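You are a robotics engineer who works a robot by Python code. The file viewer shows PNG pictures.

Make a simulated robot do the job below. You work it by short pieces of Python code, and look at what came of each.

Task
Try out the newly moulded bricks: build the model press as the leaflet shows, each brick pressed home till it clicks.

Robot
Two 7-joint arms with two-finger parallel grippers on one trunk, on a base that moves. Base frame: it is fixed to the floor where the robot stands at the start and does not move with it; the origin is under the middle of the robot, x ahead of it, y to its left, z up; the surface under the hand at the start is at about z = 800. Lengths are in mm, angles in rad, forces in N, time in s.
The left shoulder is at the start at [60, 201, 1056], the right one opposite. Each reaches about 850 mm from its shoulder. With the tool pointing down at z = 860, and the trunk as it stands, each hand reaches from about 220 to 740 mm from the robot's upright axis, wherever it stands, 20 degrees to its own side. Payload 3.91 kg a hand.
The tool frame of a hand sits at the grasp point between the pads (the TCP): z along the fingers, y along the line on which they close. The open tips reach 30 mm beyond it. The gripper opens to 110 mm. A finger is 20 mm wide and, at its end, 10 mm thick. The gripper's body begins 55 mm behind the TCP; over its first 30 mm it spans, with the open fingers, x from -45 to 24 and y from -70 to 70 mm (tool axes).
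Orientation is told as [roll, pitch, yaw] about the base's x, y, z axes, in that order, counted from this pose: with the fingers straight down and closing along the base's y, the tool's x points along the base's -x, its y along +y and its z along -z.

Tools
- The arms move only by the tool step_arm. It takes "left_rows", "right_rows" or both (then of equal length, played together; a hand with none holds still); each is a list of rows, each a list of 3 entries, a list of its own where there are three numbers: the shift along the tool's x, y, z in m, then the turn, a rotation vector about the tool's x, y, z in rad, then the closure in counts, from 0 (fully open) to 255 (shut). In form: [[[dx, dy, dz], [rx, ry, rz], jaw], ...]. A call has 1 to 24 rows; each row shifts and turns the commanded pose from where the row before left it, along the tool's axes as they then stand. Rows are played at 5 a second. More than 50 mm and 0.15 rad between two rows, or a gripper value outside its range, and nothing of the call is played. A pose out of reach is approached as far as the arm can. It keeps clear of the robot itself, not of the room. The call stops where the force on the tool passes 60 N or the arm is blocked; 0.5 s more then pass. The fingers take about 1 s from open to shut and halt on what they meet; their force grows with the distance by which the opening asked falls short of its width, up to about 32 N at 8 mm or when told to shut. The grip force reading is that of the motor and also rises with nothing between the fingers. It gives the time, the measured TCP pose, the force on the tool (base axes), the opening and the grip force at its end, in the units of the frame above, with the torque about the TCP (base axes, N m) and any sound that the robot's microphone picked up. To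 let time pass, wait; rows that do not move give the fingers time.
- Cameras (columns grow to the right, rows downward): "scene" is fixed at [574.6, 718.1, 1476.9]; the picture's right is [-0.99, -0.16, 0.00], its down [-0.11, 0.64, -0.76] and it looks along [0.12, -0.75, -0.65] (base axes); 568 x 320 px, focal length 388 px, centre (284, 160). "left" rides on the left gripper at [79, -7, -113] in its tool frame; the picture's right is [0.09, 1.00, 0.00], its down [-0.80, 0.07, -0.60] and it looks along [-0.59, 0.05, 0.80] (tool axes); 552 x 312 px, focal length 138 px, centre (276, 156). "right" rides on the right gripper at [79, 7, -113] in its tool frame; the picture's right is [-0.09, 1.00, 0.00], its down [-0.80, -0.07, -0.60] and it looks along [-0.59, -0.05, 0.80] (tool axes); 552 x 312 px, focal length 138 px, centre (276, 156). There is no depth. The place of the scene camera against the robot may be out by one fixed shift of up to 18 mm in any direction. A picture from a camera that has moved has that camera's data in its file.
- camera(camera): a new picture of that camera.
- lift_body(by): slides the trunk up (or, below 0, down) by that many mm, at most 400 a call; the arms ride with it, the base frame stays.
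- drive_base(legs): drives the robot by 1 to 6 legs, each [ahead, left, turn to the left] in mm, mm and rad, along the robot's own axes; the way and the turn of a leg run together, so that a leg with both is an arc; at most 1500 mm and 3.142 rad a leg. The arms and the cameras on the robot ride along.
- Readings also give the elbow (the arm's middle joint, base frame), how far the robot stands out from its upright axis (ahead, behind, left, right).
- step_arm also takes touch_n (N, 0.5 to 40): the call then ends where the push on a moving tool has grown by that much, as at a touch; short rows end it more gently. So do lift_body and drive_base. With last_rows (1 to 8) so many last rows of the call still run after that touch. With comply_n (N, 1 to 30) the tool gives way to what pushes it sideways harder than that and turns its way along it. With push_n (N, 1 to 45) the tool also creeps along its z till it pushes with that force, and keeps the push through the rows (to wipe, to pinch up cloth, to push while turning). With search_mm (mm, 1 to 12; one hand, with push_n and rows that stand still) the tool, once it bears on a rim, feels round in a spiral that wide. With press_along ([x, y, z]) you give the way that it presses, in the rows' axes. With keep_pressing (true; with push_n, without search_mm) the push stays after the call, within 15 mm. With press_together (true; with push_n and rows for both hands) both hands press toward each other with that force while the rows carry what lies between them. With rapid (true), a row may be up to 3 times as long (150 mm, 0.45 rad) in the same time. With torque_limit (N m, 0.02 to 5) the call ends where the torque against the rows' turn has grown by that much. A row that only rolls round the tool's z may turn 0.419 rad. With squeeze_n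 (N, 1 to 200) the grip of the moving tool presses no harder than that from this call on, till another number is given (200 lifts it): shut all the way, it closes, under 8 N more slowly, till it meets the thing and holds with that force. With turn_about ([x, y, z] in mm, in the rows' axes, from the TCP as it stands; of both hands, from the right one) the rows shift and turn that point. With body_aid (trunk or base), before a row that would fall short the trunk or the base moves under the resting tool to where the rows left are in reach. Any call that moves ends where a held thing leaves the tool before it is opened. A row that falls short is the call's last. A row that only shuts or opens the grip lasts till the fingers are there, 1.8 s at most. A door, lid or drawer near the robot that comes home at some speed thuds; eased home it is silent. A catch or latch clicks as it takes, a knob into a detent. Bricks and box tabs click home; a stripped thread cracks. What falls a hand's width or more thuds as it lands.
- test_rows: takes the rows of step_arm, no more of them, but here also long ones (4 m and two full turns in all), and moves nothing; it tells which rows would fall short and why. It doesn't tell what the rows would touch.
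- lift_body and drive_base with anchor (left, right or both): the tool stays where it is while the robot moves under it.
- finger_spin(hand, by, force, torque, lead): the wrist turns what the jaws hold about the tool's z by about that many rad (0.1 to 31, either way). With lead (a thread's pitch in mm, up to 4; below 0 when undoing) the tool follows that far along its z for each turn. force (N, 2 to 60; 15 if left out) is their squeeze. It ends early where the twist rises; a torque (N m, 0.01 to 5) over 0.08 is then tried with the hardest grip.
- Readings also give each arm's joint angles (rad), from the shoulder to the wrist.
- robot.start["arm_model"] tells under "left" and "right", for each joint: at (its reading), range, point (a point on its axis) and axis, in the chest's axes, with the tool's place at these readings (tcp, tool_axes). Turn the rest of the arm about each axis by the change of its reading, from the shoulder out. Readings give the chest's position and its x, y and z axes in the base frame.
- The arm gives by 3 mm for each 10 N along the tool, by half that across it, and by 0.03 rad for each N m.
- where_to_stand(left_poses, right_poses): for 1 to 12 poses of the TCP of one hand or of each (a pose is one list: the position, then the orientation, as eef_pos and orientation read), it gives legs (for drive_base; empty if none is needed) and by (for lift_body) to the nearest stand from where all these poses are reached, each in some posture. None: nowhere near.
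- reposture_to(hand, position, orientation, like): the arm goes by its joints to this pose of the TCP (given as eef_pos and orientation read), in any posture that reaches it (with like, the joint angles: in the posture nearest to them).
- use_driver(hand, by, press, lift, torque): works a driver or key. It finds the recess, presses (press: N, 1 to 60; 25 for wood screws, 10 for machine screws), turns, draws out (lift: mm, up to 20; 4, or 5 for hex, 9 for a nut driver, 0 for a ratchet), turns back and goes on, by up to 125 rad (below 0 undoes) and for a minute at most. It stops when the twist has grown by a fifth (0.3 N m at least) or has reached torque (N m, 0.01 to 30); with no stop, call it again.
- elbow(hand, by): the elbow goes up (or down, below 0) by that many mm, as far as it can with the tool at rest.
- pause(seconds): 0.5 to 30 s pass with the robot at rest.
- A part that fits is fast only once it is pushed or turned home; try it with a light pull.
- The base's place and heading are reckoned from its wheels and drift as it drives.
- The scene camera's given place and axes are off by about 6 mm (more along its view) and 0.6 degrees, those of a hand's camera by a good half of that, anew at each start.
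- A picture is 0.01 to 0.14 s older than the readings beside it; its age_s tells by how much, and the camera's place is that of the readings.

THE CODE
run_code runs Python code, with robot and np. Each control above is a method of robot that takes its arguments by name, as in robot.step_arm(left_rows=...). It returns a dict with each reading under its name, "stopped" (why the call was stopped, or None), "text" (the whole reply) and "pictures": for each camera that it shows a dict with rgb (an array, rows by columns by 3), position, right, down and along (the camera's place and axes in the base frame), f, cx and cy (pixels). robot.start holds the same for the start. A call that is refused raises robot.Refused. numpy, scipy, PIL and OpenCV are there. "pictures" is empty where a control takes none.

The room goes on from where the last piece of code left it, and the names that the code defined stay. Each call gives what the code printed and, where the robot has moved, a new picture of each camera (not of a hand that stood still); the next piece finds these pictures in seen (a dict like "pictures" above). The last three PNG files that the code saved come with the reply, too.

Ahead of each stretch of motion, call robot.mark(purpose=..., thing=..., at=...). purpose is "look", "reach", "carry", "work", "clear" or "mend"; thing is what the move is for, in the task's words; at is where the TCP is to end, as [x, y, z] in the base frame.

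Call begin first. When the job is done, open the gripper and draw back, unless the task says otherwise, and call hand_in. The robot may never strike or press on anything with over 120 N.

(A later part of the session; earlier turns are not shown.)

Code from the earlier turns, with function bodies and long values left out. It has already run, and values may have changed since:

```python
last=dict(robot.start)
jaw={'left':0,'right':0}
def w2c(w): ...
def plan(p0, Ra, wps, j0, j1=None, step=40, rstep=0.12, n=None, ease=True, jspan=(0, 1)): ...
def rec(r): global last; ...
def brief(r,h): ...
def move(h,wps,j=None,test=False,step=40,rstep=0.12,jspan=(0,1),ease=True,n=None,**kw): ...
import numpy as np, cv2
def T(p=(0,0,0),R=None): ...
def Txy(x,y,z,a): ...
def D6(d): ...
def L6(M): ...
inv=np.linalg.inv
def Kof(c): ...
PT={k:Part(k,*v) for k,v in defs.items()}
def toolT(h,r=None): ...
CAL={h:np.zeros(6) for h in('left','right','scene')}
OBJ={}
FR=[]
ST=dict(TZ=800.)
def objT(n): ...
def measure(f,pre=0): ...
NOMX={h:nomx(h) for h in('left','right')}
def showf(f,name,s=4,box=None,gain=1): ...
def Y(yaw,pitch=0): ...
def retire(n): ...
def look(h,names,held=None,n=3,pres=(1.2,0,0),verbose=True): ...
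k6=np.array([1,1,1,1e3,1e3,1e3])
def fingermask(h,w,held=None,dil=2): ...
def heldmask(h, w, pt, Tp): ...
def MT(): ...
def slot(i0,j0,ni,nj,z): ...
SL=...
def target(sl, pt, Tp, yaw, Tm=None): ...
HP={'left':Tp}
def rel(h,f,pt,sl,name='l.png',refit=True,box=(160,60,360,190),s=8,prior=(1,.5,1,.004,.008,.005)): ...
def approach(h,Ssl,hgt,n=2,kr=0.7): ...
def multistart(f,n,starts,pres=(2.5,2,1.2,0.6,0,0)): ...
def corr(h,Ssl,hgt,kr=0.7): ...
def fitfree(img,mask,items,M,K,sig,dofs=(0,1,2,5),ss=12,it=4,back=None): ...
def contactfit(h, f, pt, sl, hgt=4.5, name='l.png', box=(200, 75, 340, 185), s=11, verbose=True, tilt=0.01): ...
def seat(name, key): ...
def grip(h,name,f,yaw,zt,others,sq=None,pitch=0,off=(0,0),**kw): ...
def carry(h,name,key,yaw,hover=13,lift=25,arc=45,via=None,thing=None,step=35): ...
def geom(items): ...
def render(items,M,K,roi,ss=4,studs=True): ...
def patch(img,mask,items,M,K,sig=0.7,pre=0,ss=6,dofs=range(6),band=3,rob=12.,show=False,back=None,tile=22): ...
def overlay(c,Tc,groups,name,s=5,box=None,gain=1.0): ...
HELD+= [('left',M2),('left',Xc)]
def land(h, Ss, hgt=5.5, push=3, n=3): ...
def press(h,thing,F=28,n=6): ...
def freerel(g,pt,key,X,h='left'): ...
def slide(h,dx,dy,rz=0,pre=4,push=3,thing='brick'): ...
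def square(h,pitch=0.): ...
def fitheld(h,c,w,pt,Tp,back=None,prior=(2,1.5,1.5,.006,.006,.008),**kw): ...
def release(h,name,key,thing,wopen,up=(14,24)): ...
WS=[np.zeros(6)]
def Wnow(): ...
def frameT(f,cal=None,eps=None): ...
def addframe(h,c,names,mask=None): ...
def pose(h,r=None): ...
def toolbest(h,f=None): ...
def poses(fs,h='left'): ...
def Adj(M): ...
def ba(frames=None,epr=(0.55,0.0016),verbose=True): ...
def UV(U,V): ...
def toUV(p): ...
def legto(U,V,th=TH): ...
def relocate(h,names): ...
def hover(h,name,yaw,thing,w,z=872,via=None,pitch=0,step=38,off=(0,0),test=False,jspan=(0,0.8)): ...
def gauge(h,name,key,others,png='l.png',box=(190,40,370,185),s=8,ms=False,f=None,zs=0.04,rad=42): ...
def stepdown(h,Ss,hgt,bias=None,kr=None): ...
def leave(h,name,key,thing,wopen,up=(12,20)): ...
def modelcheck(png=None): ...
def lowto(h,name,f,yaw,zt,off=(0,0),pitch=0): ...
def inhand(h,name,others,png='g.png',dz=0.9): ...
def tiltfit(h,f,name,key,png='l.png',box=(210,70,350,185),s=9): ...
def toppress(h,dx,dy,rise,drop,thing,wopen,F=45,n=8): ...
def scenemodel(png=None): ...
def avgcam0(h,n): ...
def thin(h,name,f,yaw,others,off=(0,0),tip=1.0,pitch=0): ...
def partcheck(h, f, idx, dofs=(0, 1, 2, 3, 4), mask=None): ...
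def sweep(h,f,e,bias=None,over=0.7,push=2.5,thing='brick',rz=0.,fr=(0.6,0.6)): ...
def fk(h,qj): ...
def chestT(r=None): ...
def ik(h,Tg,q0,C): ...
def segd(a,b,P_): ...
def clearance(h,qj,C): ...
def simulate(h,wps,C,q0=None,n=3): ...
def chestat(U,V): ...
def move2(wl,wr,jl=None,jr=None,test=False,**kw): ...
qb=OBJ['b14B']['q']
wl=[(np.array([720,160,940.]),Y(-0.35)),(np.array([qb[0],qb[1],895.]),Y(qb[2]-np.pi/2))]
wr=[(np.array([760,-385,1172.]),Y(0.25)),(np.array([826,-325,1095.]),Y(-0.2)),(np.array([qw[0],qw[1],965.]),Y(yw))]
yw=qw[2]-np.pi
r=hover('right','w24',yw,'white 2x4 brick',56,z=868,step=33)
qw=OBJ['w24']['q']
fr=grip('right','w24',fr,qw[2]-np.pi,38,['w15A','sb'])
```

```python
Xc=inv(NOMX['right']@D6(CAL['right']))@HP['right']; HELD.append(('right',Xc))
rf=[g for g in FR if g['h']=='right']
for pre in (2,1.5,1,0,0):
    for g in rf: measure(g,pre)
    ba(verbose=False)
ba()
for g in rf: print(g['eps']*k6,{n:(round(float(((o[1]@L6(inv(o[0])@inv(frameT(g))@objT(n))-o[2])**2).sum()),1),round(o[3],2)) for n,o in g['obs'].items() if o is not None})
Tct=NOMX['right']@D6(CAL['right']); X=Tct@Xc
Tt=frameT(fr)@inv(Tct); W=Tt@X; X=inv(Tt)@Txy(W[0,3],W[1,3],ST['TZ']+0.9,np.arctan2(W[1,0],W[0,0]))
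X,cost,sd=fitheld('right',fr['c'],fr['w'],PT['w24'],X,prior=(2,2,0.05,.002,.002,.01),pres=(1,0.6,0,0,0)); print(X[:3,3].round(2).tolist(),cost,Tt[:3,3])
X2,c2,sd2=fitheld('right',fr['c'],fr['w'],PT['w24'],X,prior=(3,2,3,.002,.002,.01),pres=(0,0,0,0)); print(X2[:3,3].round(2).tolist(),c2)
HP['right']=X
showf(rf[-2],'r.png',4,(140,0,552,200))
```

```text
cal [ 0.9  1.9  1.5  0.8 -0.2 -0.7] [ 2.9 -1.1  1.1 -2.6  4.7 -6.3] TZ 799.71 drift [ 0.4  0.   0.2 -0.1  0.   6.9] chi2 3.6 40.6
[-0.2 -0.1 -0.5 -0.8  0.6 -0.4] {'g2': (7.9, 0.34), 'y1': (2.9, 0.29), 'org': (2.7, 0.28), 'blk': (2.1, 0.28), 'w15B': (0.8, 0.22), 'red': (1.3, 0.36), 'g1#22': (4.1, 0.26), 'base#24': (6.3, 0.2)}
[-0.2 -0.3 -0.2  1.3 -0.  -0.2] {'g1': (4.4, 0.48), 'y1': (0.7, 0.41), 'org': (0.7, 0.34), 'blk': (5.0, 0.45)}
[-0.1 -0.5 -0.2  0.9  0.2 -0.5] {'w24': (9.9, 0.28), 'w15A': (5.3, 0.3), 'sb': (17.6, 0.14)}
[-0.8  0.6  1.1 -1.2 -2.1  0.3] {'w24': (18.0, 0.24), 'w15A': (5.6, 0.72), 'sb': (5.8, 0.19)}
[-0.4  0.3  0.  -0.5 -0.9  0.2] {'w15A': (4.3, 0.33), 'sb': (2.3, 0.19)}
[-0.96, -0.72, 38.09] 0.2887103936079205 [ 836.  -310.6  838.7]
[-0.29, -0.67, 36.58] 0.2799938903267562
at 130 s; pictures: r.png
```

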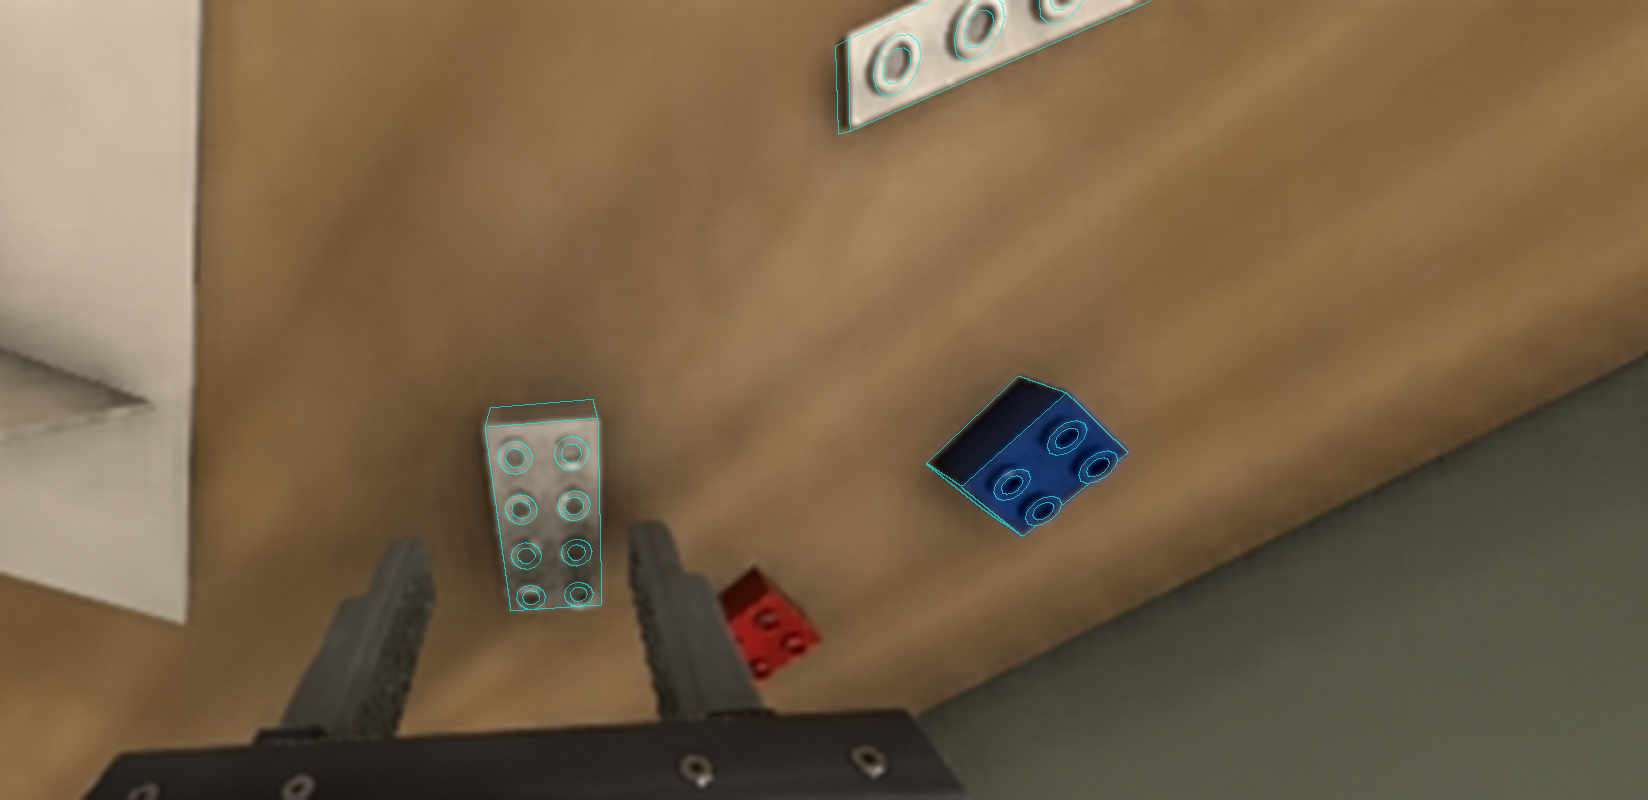

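```python
X[:3,3]=[-0.65,-0.7,37.4]; HP['right']=X
via=[(np.array([825,-262,905.]),Y(-0.62)),(np.array([780,-135,918.]),Y(-0.92)),(np.array([680,-40,915.]),Y(-1.32))]
Tt=target(SL['w24'],PT['w24'],HP['right'],-1.54); p0,Ra=pose('right')
wps=[(p0+[0,0,28],Ra)]+via+[(Tt[:3,3]+[0,0,16],Tt[:3,:3])]
qq=simulate('right',wps,chestT(),n=1); print(last['left_elbow'])
rows=plan(p0,Ra,wps,255,step=35,rstep=0.13); tr=robot.test_rows(right_rows=rows)['text']; print(len(rows),tr)
if 'every row' in tr:
    r=carry('right','w24','w24',-1.54,thing='white 2x4 brick',hover=16,lift=28,via=via)
    print(clearance('right',r['right_joint angles'],chestT()))
    f,Ss,e=gauge('right','w24','w24',['org','blk','b24B','rr'],box=(200,0,360,190),s=7,ms=True)
```

```text
[ 835. -310.  867.] err 0.0 stand body 75, wall body 111, elbow [ 618. -259. 1291.] [-0.24, 1.18, -0.75, 1.32, 0.47, 0.79, 0.28]
[ 825. -262.  905.] err 0.0 stand fore 111, wall body 107, elbow [ 593. -227. 1315.] [-0.39, 1.14, -0.8, 1.36, 0.49, 0.85, 0.47]
[ 780. -135.  918.] err 0.0 stand body 133, wall body 120, elbow [ 537. -146. 1318.] [-0.69, 1.23, -0.86, 1.39, 0.6, 0.89, 0.97]
[680. -40. 915.] err 0.0 stand body 103, wall body 198, elbow [ 447.  -84. 1322.] [-1.03, 1.31, -0.88, 1.54, 0.76, 0.87, 1.51]
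[569. -25. 885.] err 0.0 stand wrist 65, wall body 306, elbow [ 372.  -65. 1328.] [-1.26, 1.32, -0.8, 1.8, 0.93, 0.71, 1.73]
[529.1, 183.8, 1265.2]
16 every row is in reach
target [569.4 -25.  869.1] [   -2.5    -1.7 -1531.3]
t 133.3 right [568.4, -27.6, 886.1] [-0.01, 0.002, -1.54] F [0.2, -0.3, -0.3] T [0.04, 0.02, 0.02] w 30.2 g 32.3 stop None
    ["right joints allow a turn about the tool's z of: [1.396, -6.283]"]
stand wrist 66, wall body 306, elbow [ 375.  -66. 1330.]
model refit [-0.1  0.1  0.7 -0.5 -1.  -1.8] local [-0.12, -0.01] 0.24 | held change [ 0.  -0.   0.   0.9] 0.51
  OFF SLOT: tool x 1.96  tool y 0.73  height 13.86 | tilt 8.8 -0.4  turn 0.8 mrad
at 133 s; pictures: scene, right, l.png
```

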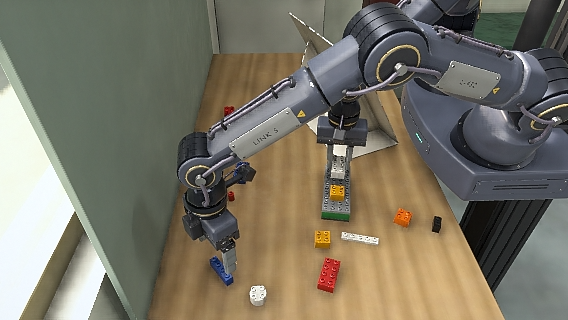

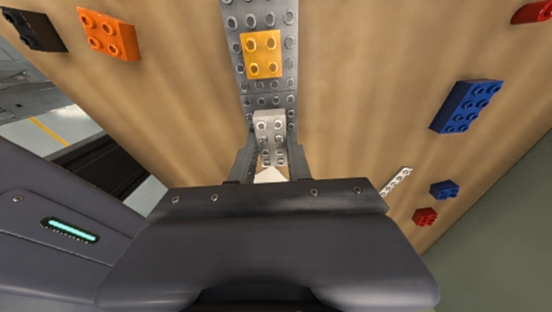

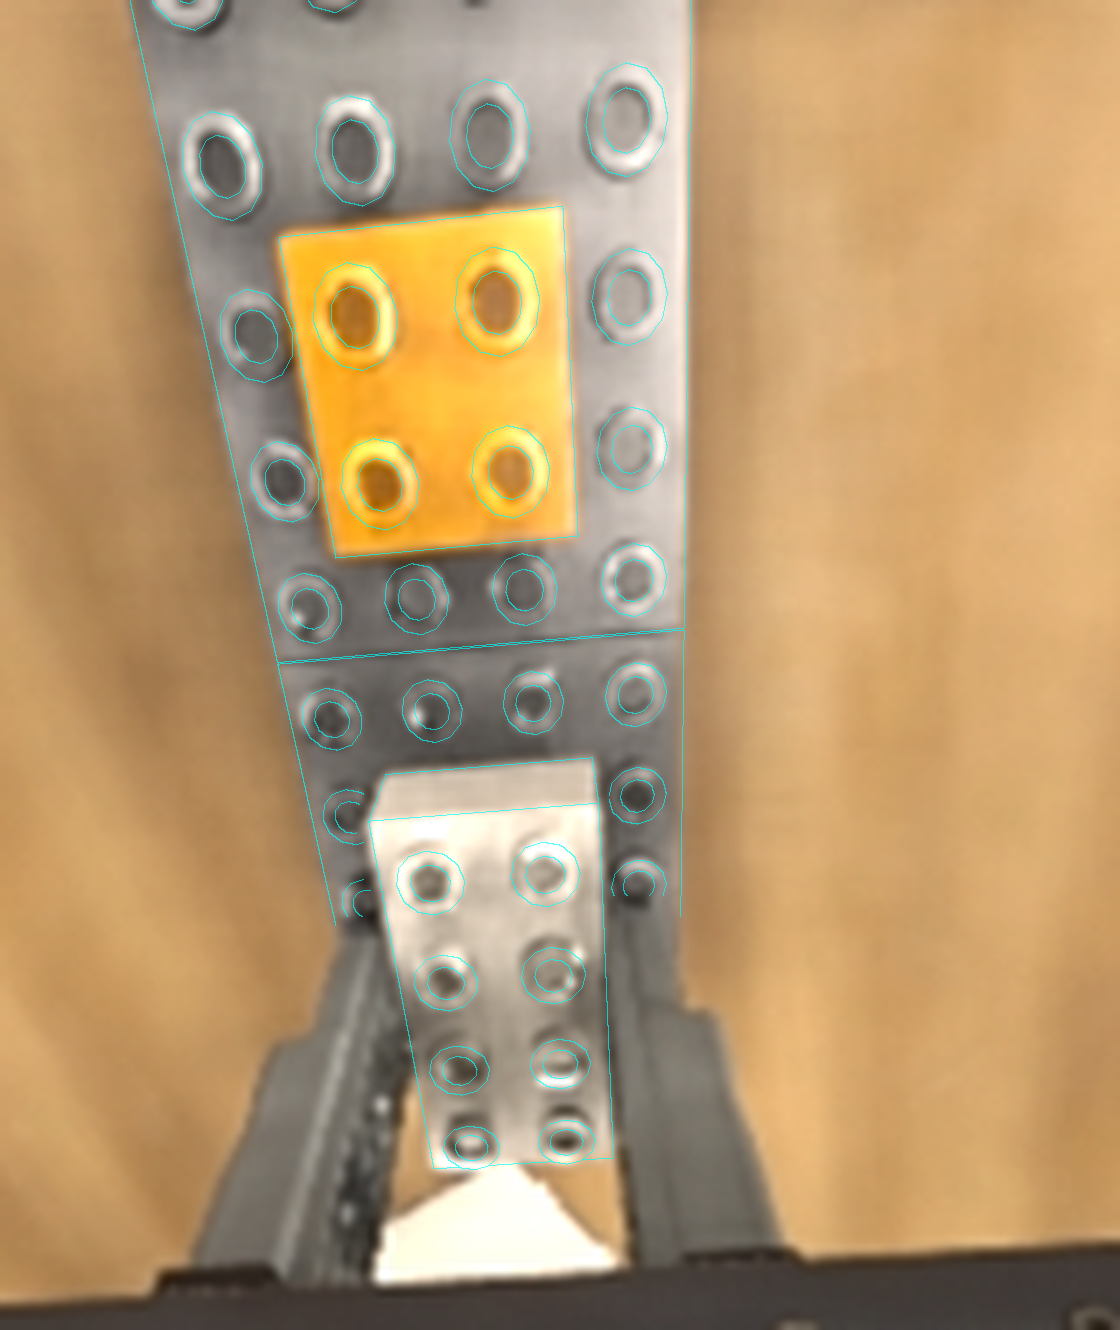

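```python
import inspect
for k,v in SL.items(): print(k,v[:3,3].round(1),round(np.arctan2(v[1,0],v[0,0]),2))
robot.mark(purpose='carry',thing='white 2x4 brick',at=(toolT('right')[:3,3]-[0,0,13]).round().tolist())
r=stepdown('right',Ss,7,bias=(0,0))
f,Ss,e=gauge('right','w24','w24',['org','blk','b24B','rr'])
```

```text
g1 [64.  -0.   6.4] -1.57
g2 [-64.    0.    6.4] -1.57
g3 [0.  0.  6.4] -1.57
grA [40.  -0.  25.6] 3.14
grB [-40.    0.   25.6] 3.14
y1 [32. -0. 32.] 3.14
w24 [-48.   0.  32.] 3.14
b24lo [64. -0. 32.] -1.57
b14lo [ 8. -0. 32.] -1.57
y2 [32.  -0.  51.2] 3.14
red [-32.    0.   51.2] 3.14
b24hi [64.  -0.  51.2] -1.57
b14hi [ 8.  -0.  51.2] -1.57
blk [-72.    0.   51.2] -1.57
w15f [40.  24.  70.4] 3.14
w15b [ 40.  -24.   70.4] 3.14
wr [-48.    0.   70.4] 3.14
rr [ 72.  -24.   76.8] 3.14
org [-48.    0.   89.6] 3.14
t 134.0 right [570.0, -30.1, 879.0] [0.002, 0.002, -1.538] F [-0.2, -0.5, 0.0] T [0.01, -0.03, 0.01] w 30.2 g 32.0 stop None
    ["right joints allow a turn about the tool's z of: [1.396, -6.283]"]
model refit [-0.   0.2  0.5 -0.1 -2.1 -2.9] local [-0.09, 0.02] 0.25 | held change [-0.  -0.   0.  -0.1] 0.52
  OFF SLOT: tool x -0.35  tool y 1.50  height 8.17 | tilt -3.9 0.2  turn 1.8 mrad
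at 134 s; pictures: scene, right, l.png
```

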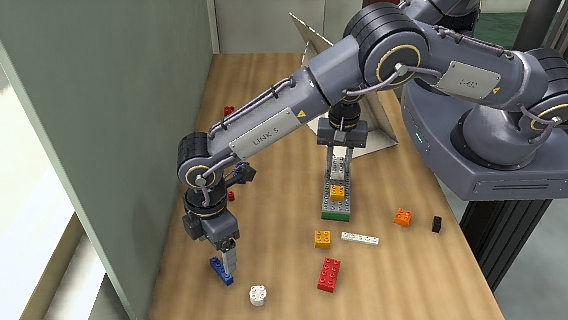

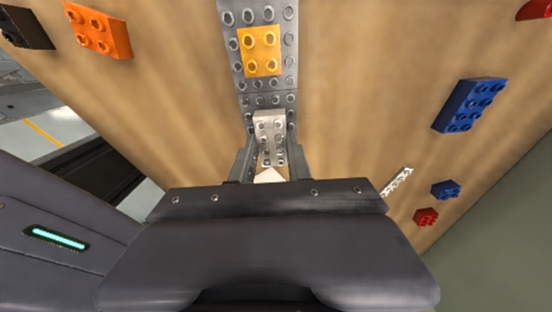

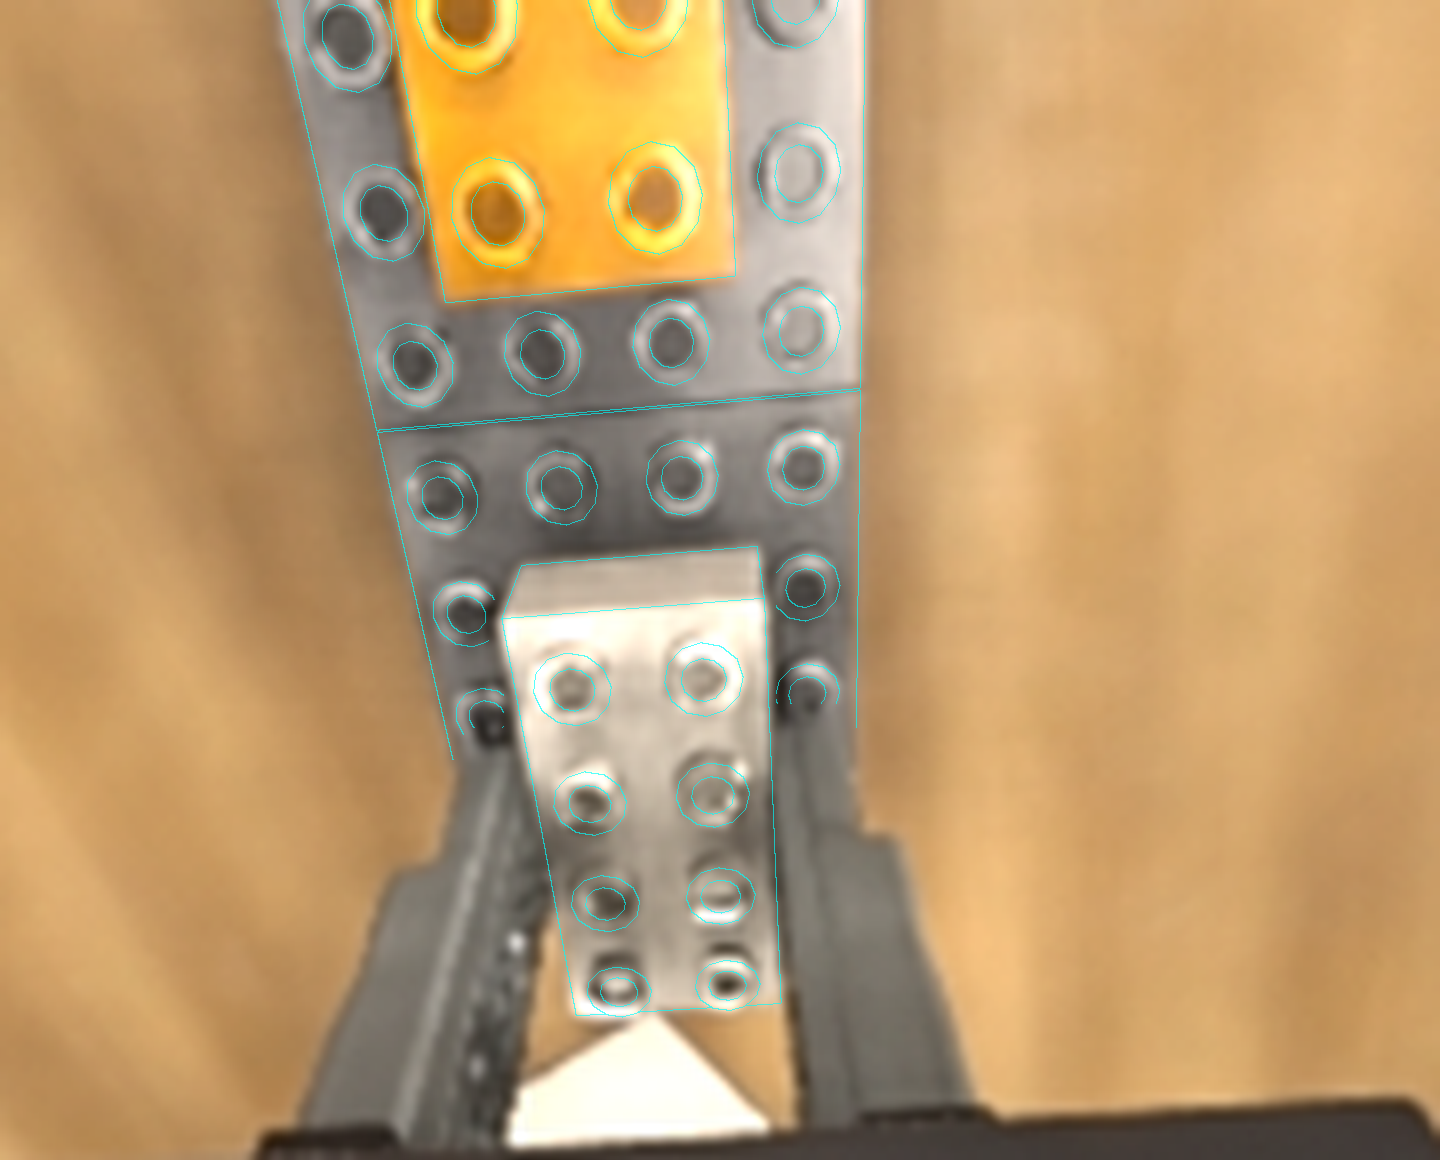

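```python
r=sweep('right',f,e,bias=(0,0),thing='white 2x4 brick')
f,Ss,e=gauge('right','w24','w24',['org','blk','b24B','rr'])
```

```text
t 136.2 right [566.5, -29.0, 875.2] [0.002, 0.002, -1.538] F [0.6, 0.9, 1.7] T [-0.03, -0.05, -0.02] w 30.2 g 32.4 stop None
    ["right joints allow a turn about the tool's z of: [1.396, -6.283]"]
model refit [ 0.7  0.1  0.6  0.4 -1.2 -3.2] local [-0.06, 0.02] 0.27 | held change [ 0.1 -0.   0.  -1.2] 0.51
  OFF SLOT: tool x -0.14  tool y 0.03  height 3.36 | tilt -4.9 -3.0  turn 1.3 mrad
at 136 s; pictures: scene, right, l.png
```

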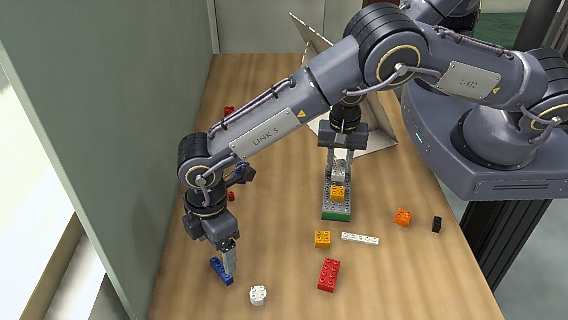

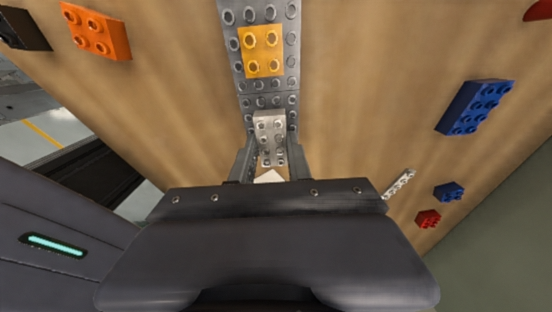

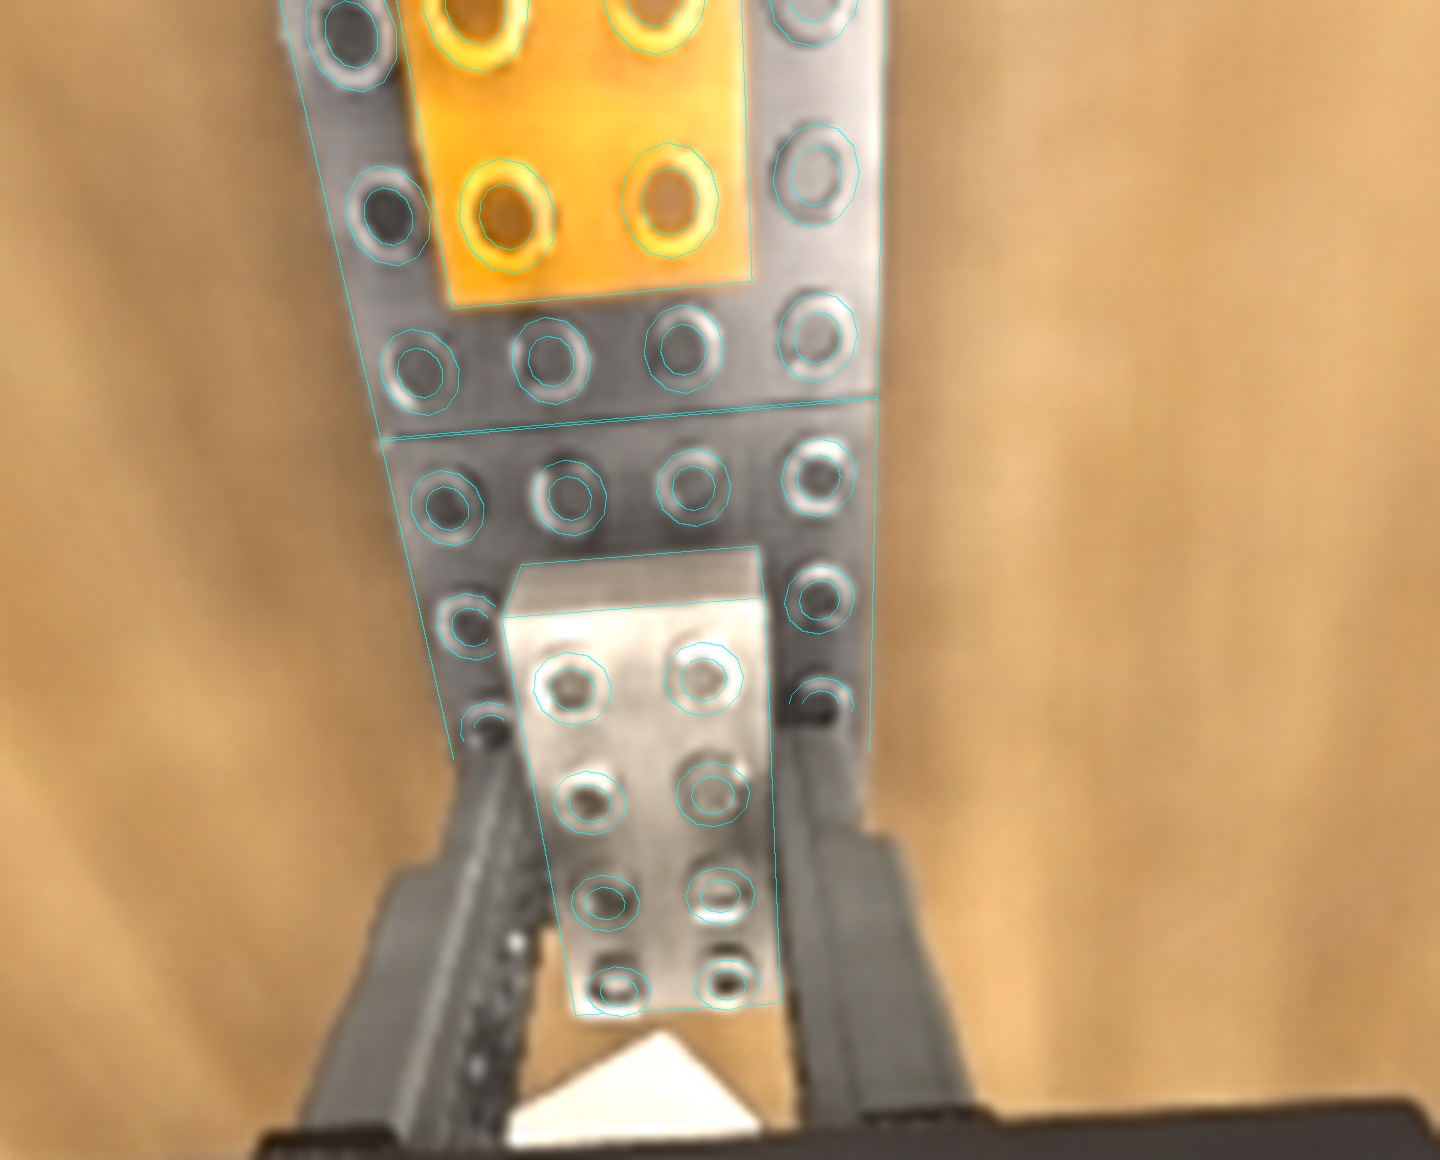

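```python
r=press('right','white 2x4 brick',34,6)
print(r['text'])
f,Ss,e=gauge('right','w24','w24',['org','blk','b24B','rr'],zs=0.5)
```

```text
t 137.6 right [568.1, -28.3, 871.4] [0.0, 0.002, -1.538] F [-2.6, -4.3, 33.2] T [-0.19, 0.12, -0.01] w 30.2 g 31.8 stop None
    ["right joints allow a turn about the tool's z of: [1.396, -6.283]", 'heard: click']
mean [-1.25, -2.28, 24.6]
t: 137.6
left_eef_pos: [784.6, 274.4, 893.8]
left_orientation: [-0.005, 0.0, 0.84]
left_contact_force: [-0.4, -0.1, 0.3]
left_mean force: [0.02, 0.19, 0.04]
left_wrist_torque: [0.01, 0.01, -0.01]
left_width: 85.8
left_grasp_force: 0.0
left_joint angles: [0.119, 1.148, -0.243, 0.902, -0.138, 1.028, 0.503]
left_elbow: [529.7, 186.5, 1258.7]
right_eef_pos: [568.1, -28.3, 871.4]
right_orientation: [0.0, 0.002, -1.538]
right_contact_force: [-2.6, -4.3, 33.2]
right_mean force: [-1.25, -2.28, 24.6]
right_wrist_torque: [-0.19, 0.12, -0.01]
right_width: 30.2
right_grasp_force: 31.8
right_joint angles: [-1.236, 1.342, -0.759, 1.791, 0.939, 0.665, 1.73]
right_elbow: [373.1, -66.9, 1321.3]
right joints allow a turn about the tool's z of: [1.396, -6.283]
trunk travel left (down, up): [-587.0, 3.0]
robot x, y, heading: [222.0, -161.6, 0.197]
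stands out: [685.0, 287.0, 381.0, 292.0]
chest position: [225.8, -160.8, 1142.6]
chest axes: [[0.9817, 0.1905, -0.0007], [-0.1905, 0.9817, -0.0008], [0.0005, 0.0009, 1.0]]
heard: click
model refit [ 0.8  0.3  0.4  0.8  0.4 -4.3] local [-0.03, 0.01] 0.29 | held change [0.3 0.  0.4 0.8] 0.49
  OFF SLOT: tool x 0.26  tool y 0.26  height 0.60 | tilt -2.8 -0.6  turn 4.0 mrad
at 138 s; pictures: scene, right, l.png
```

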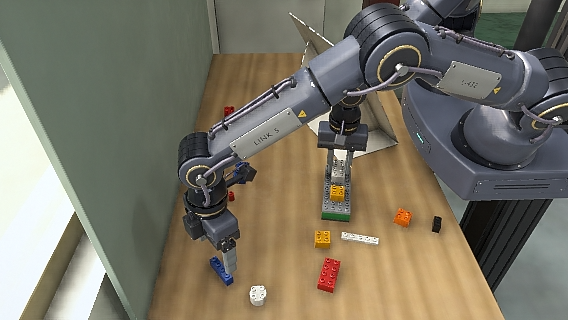

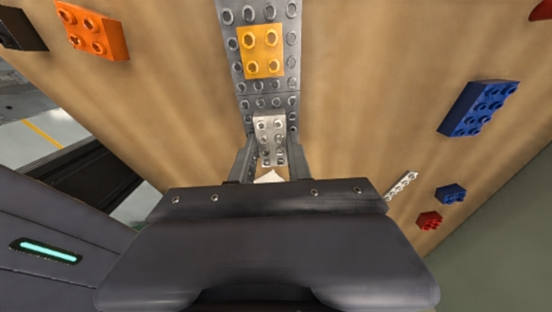

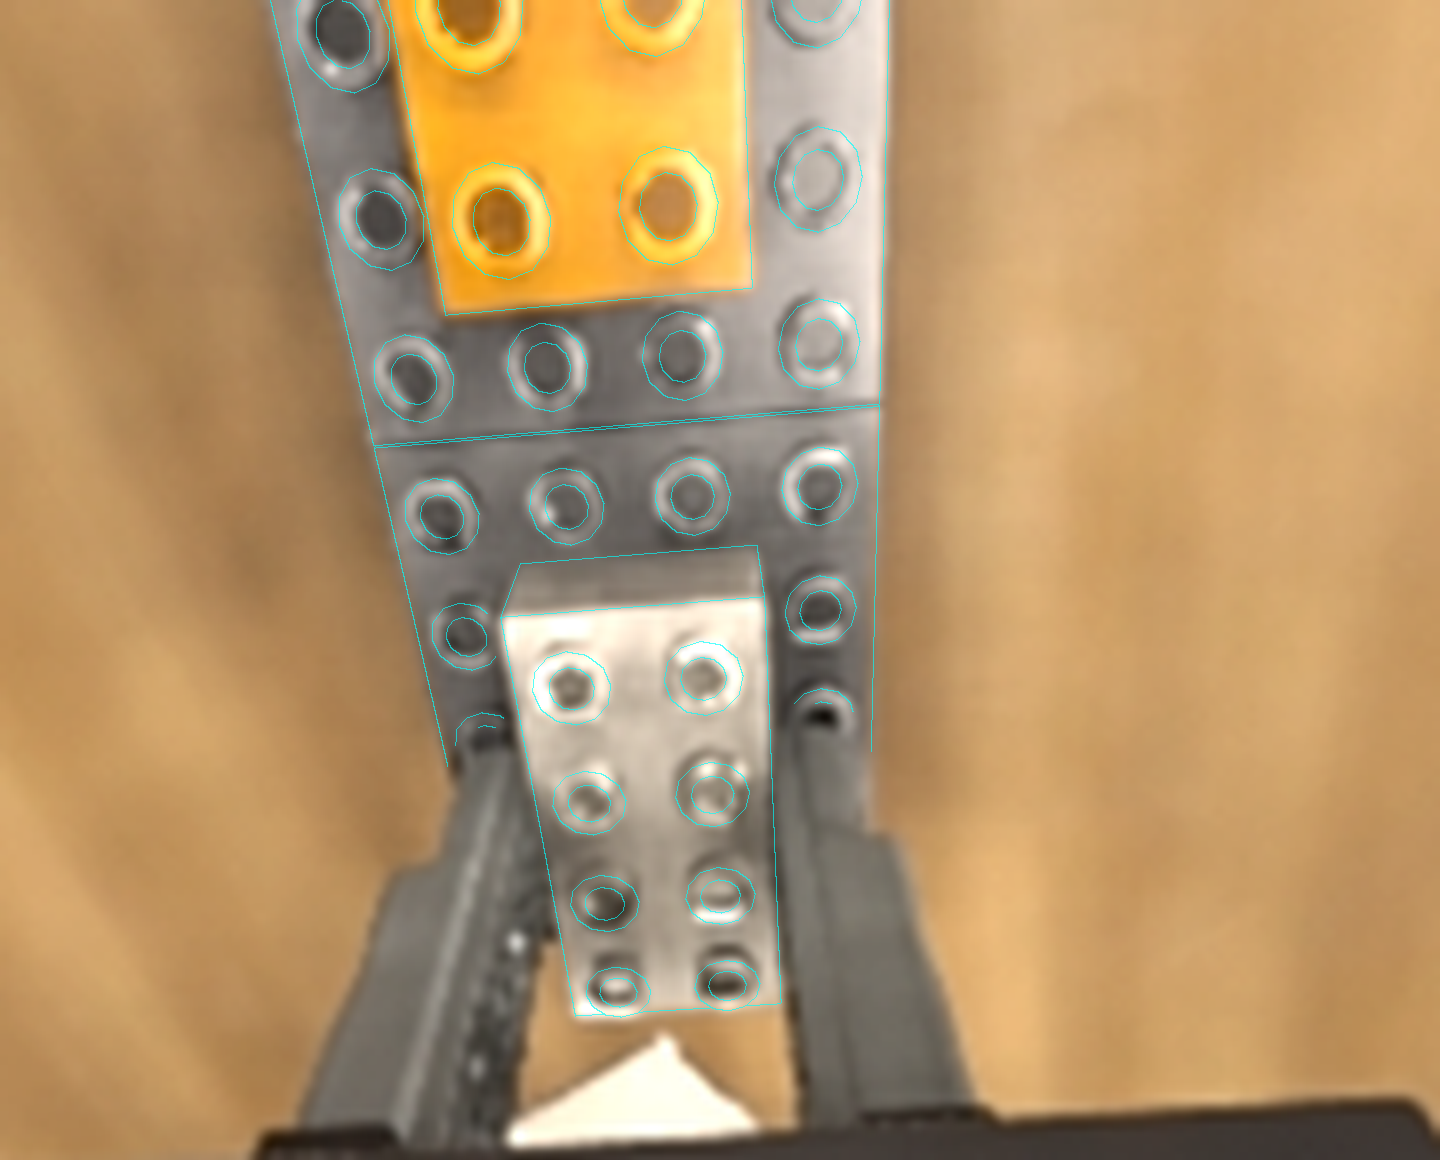

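```python
print(UV(-105,-200),UV(-200,-150),UV(-175,-150))
print({k:OBJ[k]['q'].round(2).tolist() for k in ['base','y2','b24A','b24B','b14A','b14B','red','blk','w15A','w15B','wr','rr','org','sb','sr']})
```

```text
[ 220.1 -159.4] [ 117.1 -129.3] [ 141.6 -124.3]
{'base': [566.72, 22.45, 1.61], 'y2': [587.48, 169.46, -3.03], 'b24A': [857.78, 160.93, 1.33], 'b24B': [815.23, -12.34, 1.62], 'b14A': [912.31, 67.18, 1.22], 'b14B': [781.58, 282.67, 2.42], 'red': [566.01, 256.04, 1.41], 'blk': [335.92, 83.89, 1.38], 'w15A': [798.2, -159.64, 1.34], 'w15B': [506.48, 148.41, 3.09], 'wr': [695.59, 324.66, -2.88], 'rr': [818.48, 75.97, -3.28], 'org': [410.19, 76.47, 2.78], 'sb': [902.8, -178.2, -2.7], 'sr': [922.33, -279.31, 1.88]}
at 138 s; pictures: none, as the robot has not moved
```

```python
C=chestT()
wr_=[((568,-28,903),Y(-1.54)),((680,-40,915),Y(-1.1)),((800,-120,910),Y(-0.6)),((901,-190,888),Y(-0.234))]
q=simulate('right',wr_,C,n=2)
print('after drive')
CA=T((-103,30,0))@C
for a in (0.5,1):
    Ca=T((-103*a,30*a,0))@C; print(clearance('right',q,Ca))
q=simulate('right',[((798,-160,831),Y(-0.234)),((798,-160,880),Y(-0.234)),((720,-20,925),Y(-0.1)),((590,62,920),Y(0.04)),((590,62,900),Y(0.04))],CA,q0=q,n=2)
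```

```text
[567. -27. 887.] err 0.3 stand wrist 62, wall body 309, elbow [ 371.  -68. 1331.] [-1.26, 1.31, -0.79, 1.8, 0.92, 0.7, 1.74]
[568. -28. 903.] err 0.3 stand wrist 60, wall body 309, elbow [ 365.  -73. 1341.] [-1.28, 1.28, -0.82, 1.81, 0.89, 0.73, 1.76]
[624. -34. 909.] err 0.1 stand body 80, wall body 252, elbow [ 411.  -82. 1337.] [-1.13, 1.27, -0.83, 1.69, 0.79, 0.77, 1.54]
[680. -40. 915.] err 0.1 stand body 100, wall body 198, elbow [ 454.  -94. 1329.] [-0.99, 1.27, -0.82, 1.53, 0.69, 0.84, 1.33]
[740. -80. 912.] err 0.1 stand fore 129, wall body 149, elbow [ 507. -123. 1321.] [-0.8, 1.26, -0.8, 1.42, 0.59, 0.86, 1.03]
[ 800. -120.  910.] err 0.1 stand fore 138, wall body 104, elbow [ 554. -157. 1304.] [-0.61, 1.26, -0.76, 1.25, 0.49, 0.92, 0.75]
[ 850. -155.  899.] err 0.1 stand upper 122, wall body 67, elbow [ 592. -187. 1276.] [-0.45, 1.3, -0.73, 1.06, 0.43, 0.99, 0.54]
[ 901. -190.  888.] err 0.2 stand upper 93, wall body 32, elbow [ 625. -221. 1235.] [-0.27, 1.38, -0.7, 0.8, 0.38, 1.1, 0.35]
after drive
stand fore 95, wall body 79, elbow [ 573. -206. 1235.]
stand fore 78, wall body 127, elbow [ 522. -191. 1235.]
[ 798. -160.  860.] err 0.0 stand fore 60, wall body 127, elbow [ 527. -191. 1216.] [-0.25, 1.43, -0.69, 0.77, 0.39, 1.06, 0.35]
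[ 798. -160.  831.] err 0.0 stand fore 41, wall body 127, elbow [ 531. -191. 1195.] [-0.22, 1.49, -0.68, 0.73, 0.39, 1.04, 0.35]
[ 798. -160.  856.] err 0.0 stand fore 57, wall body 127, elbow [ 528. -191. 1213.] [-0.25, 1.44, -0.69, 0.77, 0.39, 1.06, 0.35]
[ 798. -160.  880.] err 0.0 stand fore 73, wall body 127, elbow [ 523. -191. 1230.] [-0.27, 1.39, -0.7, 0.79, 0.38, 1.09, 0.35]
[759. -90. 902.] err 0.2 stand fore 97, wall body 154, elbow [ 493. -151. 1259.] [-0.44, 1.35, -0.69, 0.91, 0.38, 1.06, 0.39]
[720. -20. 925.] err 0.1 stand fore 115, wall body 181, elbow [ 462. -118. 1276.] [-0.59, 1.35, -0.67, 0.94, 0.37, 1.09, 0.46]
[655.  21. 922.] err 0.2 stand fore 126, wall body 240, elbow [ 421.  -92. 1300.] [-0.75, 1.31, -0.64, 1.13, 0.38, 0.98, 0.48]
[590.  62. 920.] err 0.1 stand body 140, wall body 299, elbow [ 380.  -70. 1314.] [-0.89, 1.3, -0.61, 1.25, 0.39, 0.92, 0.52]
[590.  62. 910.] err 0.1 stand fore 142, wall body 299, elbow [ 382.  -68. 1308.] [-0.89, 1.32, -0.6, 1.25, 0.4, 0.9, 0.52]
[590.  62. 900.] err 0.1 stand fore 138, wall body 299, elbow [ 385.  -66. 1303.] [-0.88, 1.34, -0.6, 1.24, 0.4, 0.89, 0.52]
at 138 s; pictures: none, as the robot has not moved
```

```python
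print(pose('right')[0],toolbest('right',f)[:3,3],(frameT(f)@inv(NOMX['right']@D6(CAL['right'])))[:3,3],WS[-1],ST['TZ'])
wr_=[((568,-28,903),Y(-1.54)),((680,-40,915),Y(-1.1)),((775,-125,900),Y(-0.45)),((798,-160,858),Y(-0.234)),((798,-160,831),Y(-0.234)),((798,-160,860),Y(-0.234)),((850,-205,935),Y(-0.234))]
q=simulate('right',wr_,C,n=1)
print('after drive')
for a in (0.5,1):
    Ca=T((-103*a,30*a,0))@C; print(clearance('right',q,Ca))
q=simulate('right',[((700,-30,935),Y(-0.1)),((590,62,920),Y(0.04)),((590,62,900),Y(0.04))],CA,q0=q,n=2)
```

```text
[568.6 -24.1 871.4] [568.8 -24.1 870.6] [568.9 -24.2 870.3] [ 0.5  0.2 -0.1 -0.  -0.   0. ] 799.7180608359762
[568. -28. 903.] err 0.0 stand wrist 61, wall body 308, elbow [ 365.  -73. 1341.] [-1.28, 1.28, -0.82, 1.81, 0.89, 0.73, 1.76]
[680. -40. 915.] err 0.0 stand body 100, wall body 198, elbow [ 454.  -94. 1329.] [-0.99, 1.27, -0.82, 1.53, 0.68, 0.84, 1.33]
[ 775. -125.  900.] err 0.0 stand fore 127, wall body 134, elbow [ 548. -160. 1316.] [-0.63, 1.22, -0.72, 1.37, 0.46, 0.83, 0.6]
[ 798. -160.  858.] err 0.0 stand fore 107, wall body 127, elbow [ 584. -184. 1288.] [-0.48, 1.27, -0.65, 1.31, 0.41, 0.76, 0.35]
[ 798. -160.  831.] err 0.0 stand fore 96, wall body 127, elbow [ 592. -182. 1269.] [-0.45, 1.33, -0.64, 1.29, 0.42, 0.73, 0.34]
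[ 798. -160.  860.] err 0.0 stand fore 108, wall body 127, elbow [ 583. -184. 1290.] [-0.48, 1.27, -0.65, 1.32, 0.41, 0.77, 0.35]
[ 850. -205.  935.] err 0.0 stand cam 138, wall body 85, elbow [ 590. -221. 1311.] [-0.41, 1.16, -0.71, 1.16, 0.35, 0.99, 0.29]
after drive
stand cam 104, wall body 132, elbow [ 538. -206. 1311.]
stand cam 70, wall body 180, elbow [ 487. -191. 1311.]
[ 723. -103.  935.] err 0.1 stand cam 87, wall body 191, elbow [ 467. -155. 1311.] [-0.53, 1.21, -0.69, 1.15, 0.36, 0.99, 0.37]
[700. -30. 935.] err 0.1 stand cam 114, wall body 203, elbow [ 449. -121. 1301.] [-0.63, 1.27, -0.66, 1.08, 0.36, 1.03, 0.45]
[645.  16. 928.] err 0.1 stand fore 126, wall body 251, elbow [ 415.  -96. 1312.] [-0.76, 1.28, -0.63, 1.19, 0.37, 0.96, 0.48]
[590.  62. 920.] err 0.1 stand body 140, wall body 299, elbow [ 382.  -72. 1315.] [-0.89, 1.3, -0.6, 1.25, 0.38, 0.92, 0.53]
[590.  62. 910.] err 0.1 stand fore 142, wall body 299, elbow [ 384.  -70. 1309.] [-0.88, 1.32, -0.59, 1.25, 0.38, 0.9, 0.53]
[590.  62. 900.] err 0.1 stand fore 138, wall body 299, elbow [ 387.  -67. 1303.] [-0.87, 1.34, -0.59, 1.24, 0.38, 0.88, 0.53]
at 138 s; pictures: none, as the robot has not moved
```

```python
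r=leave('right','w24','w24','white 2x4 brick',44,up=(12,18))
r=hover('right','w15A',-0.234,'white 1x5 plate',98,z=862,via=[((680,-40,912),Y(-1.1)),((775,-125,895),Y(-0.45))],jspan=(0.2,0.85))
fr=look('right',['w15A','b24B','sb','rr','base'],pres=(1.5,1,0,0))
showf(fr,'r.png',4,(120,0,440,200))
print({k:OBJ[k]['q'].round(2).tolist() for k in ['base','w15A','b24B','sb']})
```

```text
t 139.9 right [567.9, -31.2, 903.0] [0.0, 0.0, -1.538] F [-0.1, 0.1, -0.7] T [-0.01, 0.01, 0.02] w 44.4 g 0.0 stop None
    ["right joints allow a turn about the tool's z of: [1.396, -6.283]"]
t 142.9 right [793.8, -164.7, 862.0] [0.004, 0.001, -0.235] F [-0.2, 1.0, -0.4] T [0.0, 0.01, -0.02] w 100.4 g 0.1 stop None
    ["right joints allow a turn about the tool's z of: [2.967, -4.189]"]
cal [ 0.9  1.9  1.5  0.8 -0.2 -0.7] [ 2.8 -1.4  1.7 -2.1  4.6 -5.4] TZ 799.72 drift [ 0.5  0.3  0.  -0.6  0.   5.8] chi2 3.4 39.3
eps [-0.2  0.6 -0.1  0.9  0.2  1.5] {'w15A': 0.23, 'b24B': 0.29, 'sb': 0.14, 'rr': 0.24}
{'base': [566.72, 22.45, 1.61], 'w15A': [798.31, -159.92, 1.34], 'b24B': [815.23, -12.28, 1.62], 'sb': [902.99, -178.58, -2.7]}
at 143 s; pictures: scene, right, r.png
```

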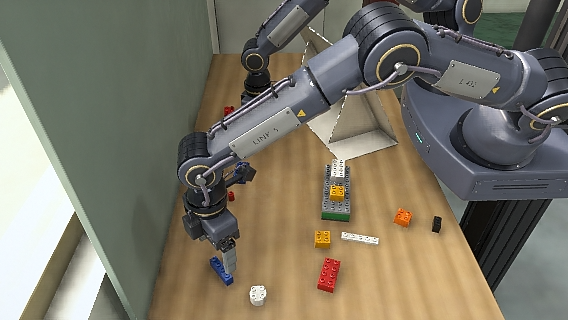

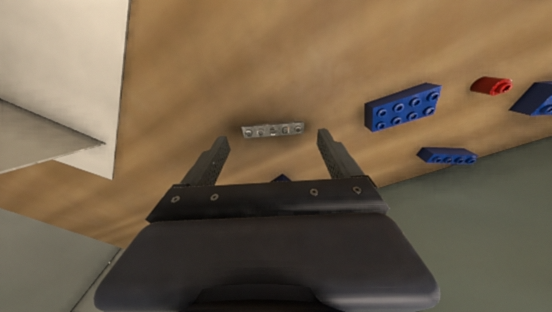

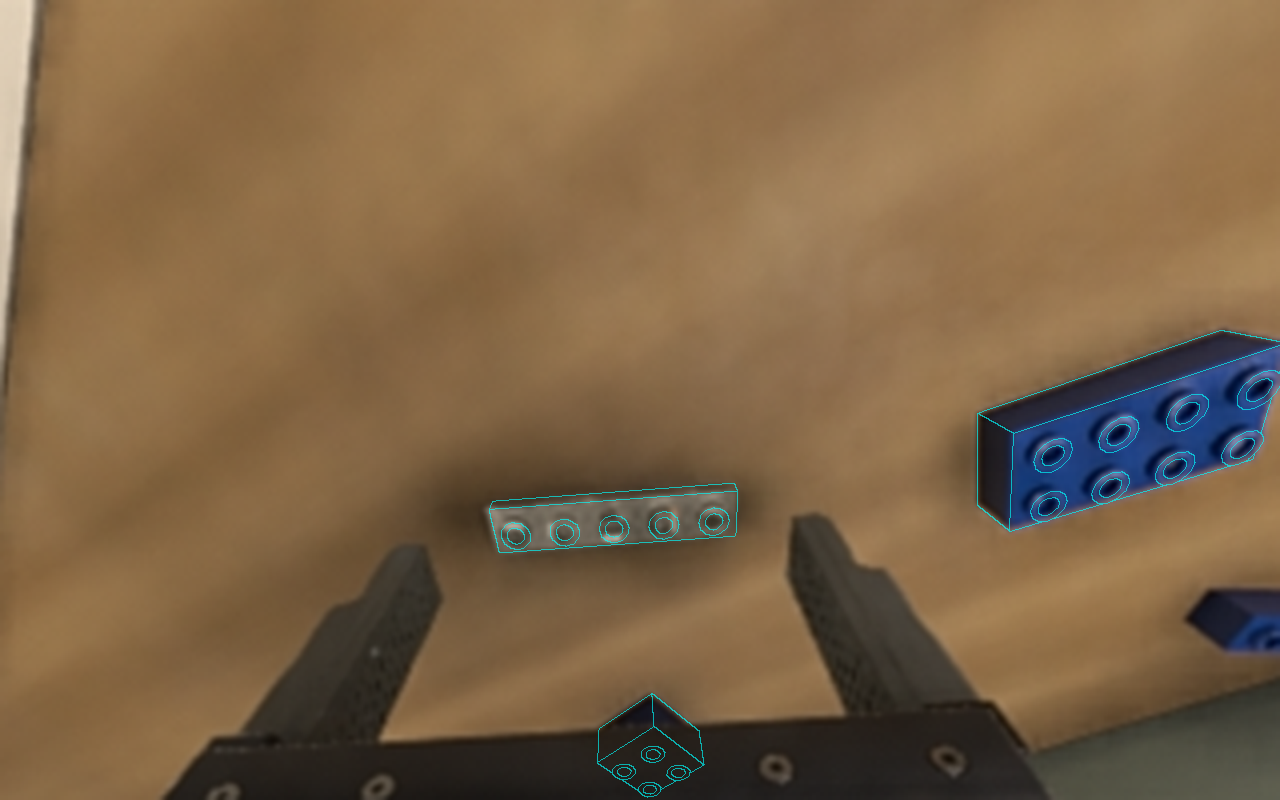

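```python
robot.mark(purpose='reach',thing='white 1x5 plate',at=[798,-160,831])
g=thin('right','w15A',fr,OBJ['w15A']['q'][2]-np.pi/2,['b24B','sb','rr'],off=(1.5,0),tip=1.2)
```

```text
t 144.1 right [796.5, -164.8, 832.4] [0.003, -0.004, -0.247] F [-0.1, 0.1, 0.3] T [0.0, 0.01, -0.02] w 97.4 g 0.1 stop None
    ["right joints allow a turn about the tool's z of: [2.967, -4.189]"]
rest [ 1.6 -0.5  0.7]
t 145.2 right [795.5, -164.9, 831.9] [0.001, -0.002, -0.246] F [0.0, -0.2, 1.5] T [0.11, -0.01, 0.02] w 79.3 g 32.2 stop None
    ["right joints allow a turn about the tool's z of: [2.967, -4.189]"]
held w15A in tool [-1.06, -0.92, 31.35] turn 1.564 cost 0.15 tool z 831.8 | free fit [-0.64, -0.82, 30.69] sd z 0.28
at 145 s; pictures: scene, right, g.png
```

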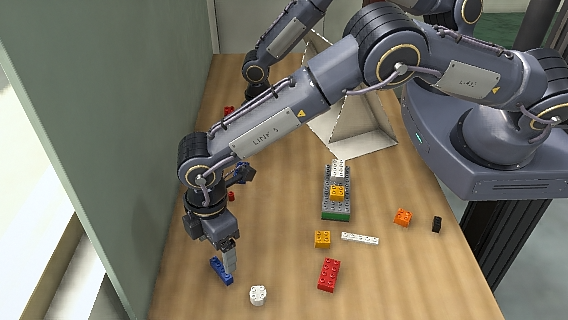

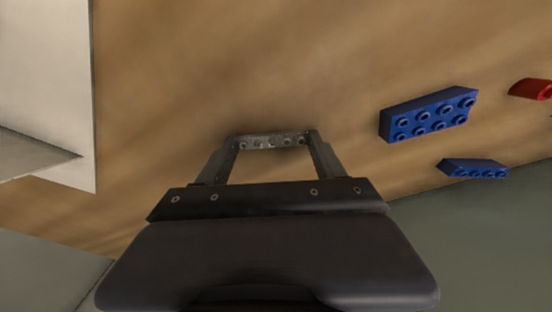

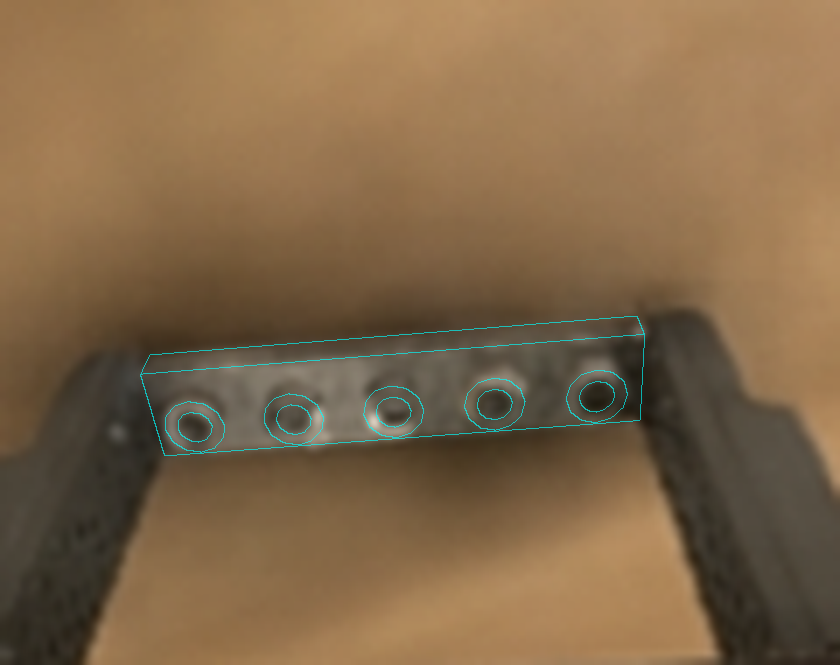

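```python
robot.mark(purpose='carry',thing='white 1x5 plate',at=[850,-205,935])
r=move('right',[((800,-162,860),Y(-0.24)),((850,-205,935),Y(-0.2))],step=35)
retire('w15A') if False else None
fl=look('left',['b14B','wr','red','y2','b24A'],pres=(1.2,0,0))
showf(fl,'l.png',3,(60,0,500,220))
scenemodel('s.png')
print({k:OBJ[k]['q'].round(2).tolist() for k in ['base','b14B','wr','red','y2','b24A']})
```

```text
t 146.7 right [846.9, -210.0, 936.3] [0.0, -0.002, -0.206] F [0.4, 0.0, -0.1] T [0.02, 0.02, -0.01] w 79.3 g 31.6 stop None
    ["right joints allow a turn about the tool's z of: [3.142, -3.84]"]
cal [ 0.9  2.   1.6  0.8 -0.3 -0.6] [ 2.7 -1.2  1.7 -1.9  4.7 -5.8] TZ 799.72 drift [ 0.4  0.7  0.  -0.9  0.1  5.1] chi2 3.5 39.8
eps [ 0.4  0.5  0.9 -1.4 -0.4  1.4] {'b14B': 0.24, 'wr': 0.45, 'red': 0.51, 'b24A': 0.29}
model in scene picture [567.144, 23.178, 1.613] moved [0.426, 0.728, 0.006] cost 0.69
{'base': [567.14, 23.18, 1.61], 'b14B': [781.63, 282.67, 2.42], 'wr': [695.64, 324.67, -2.88], 'red': [566.02, 256.03, 1.41], 'y2': [587.51, 169.46, -3.03], 'b24A': [857.92, 160.83, 1.33]}
at 147 s; pictures: scene, right, l.png, s.png
```

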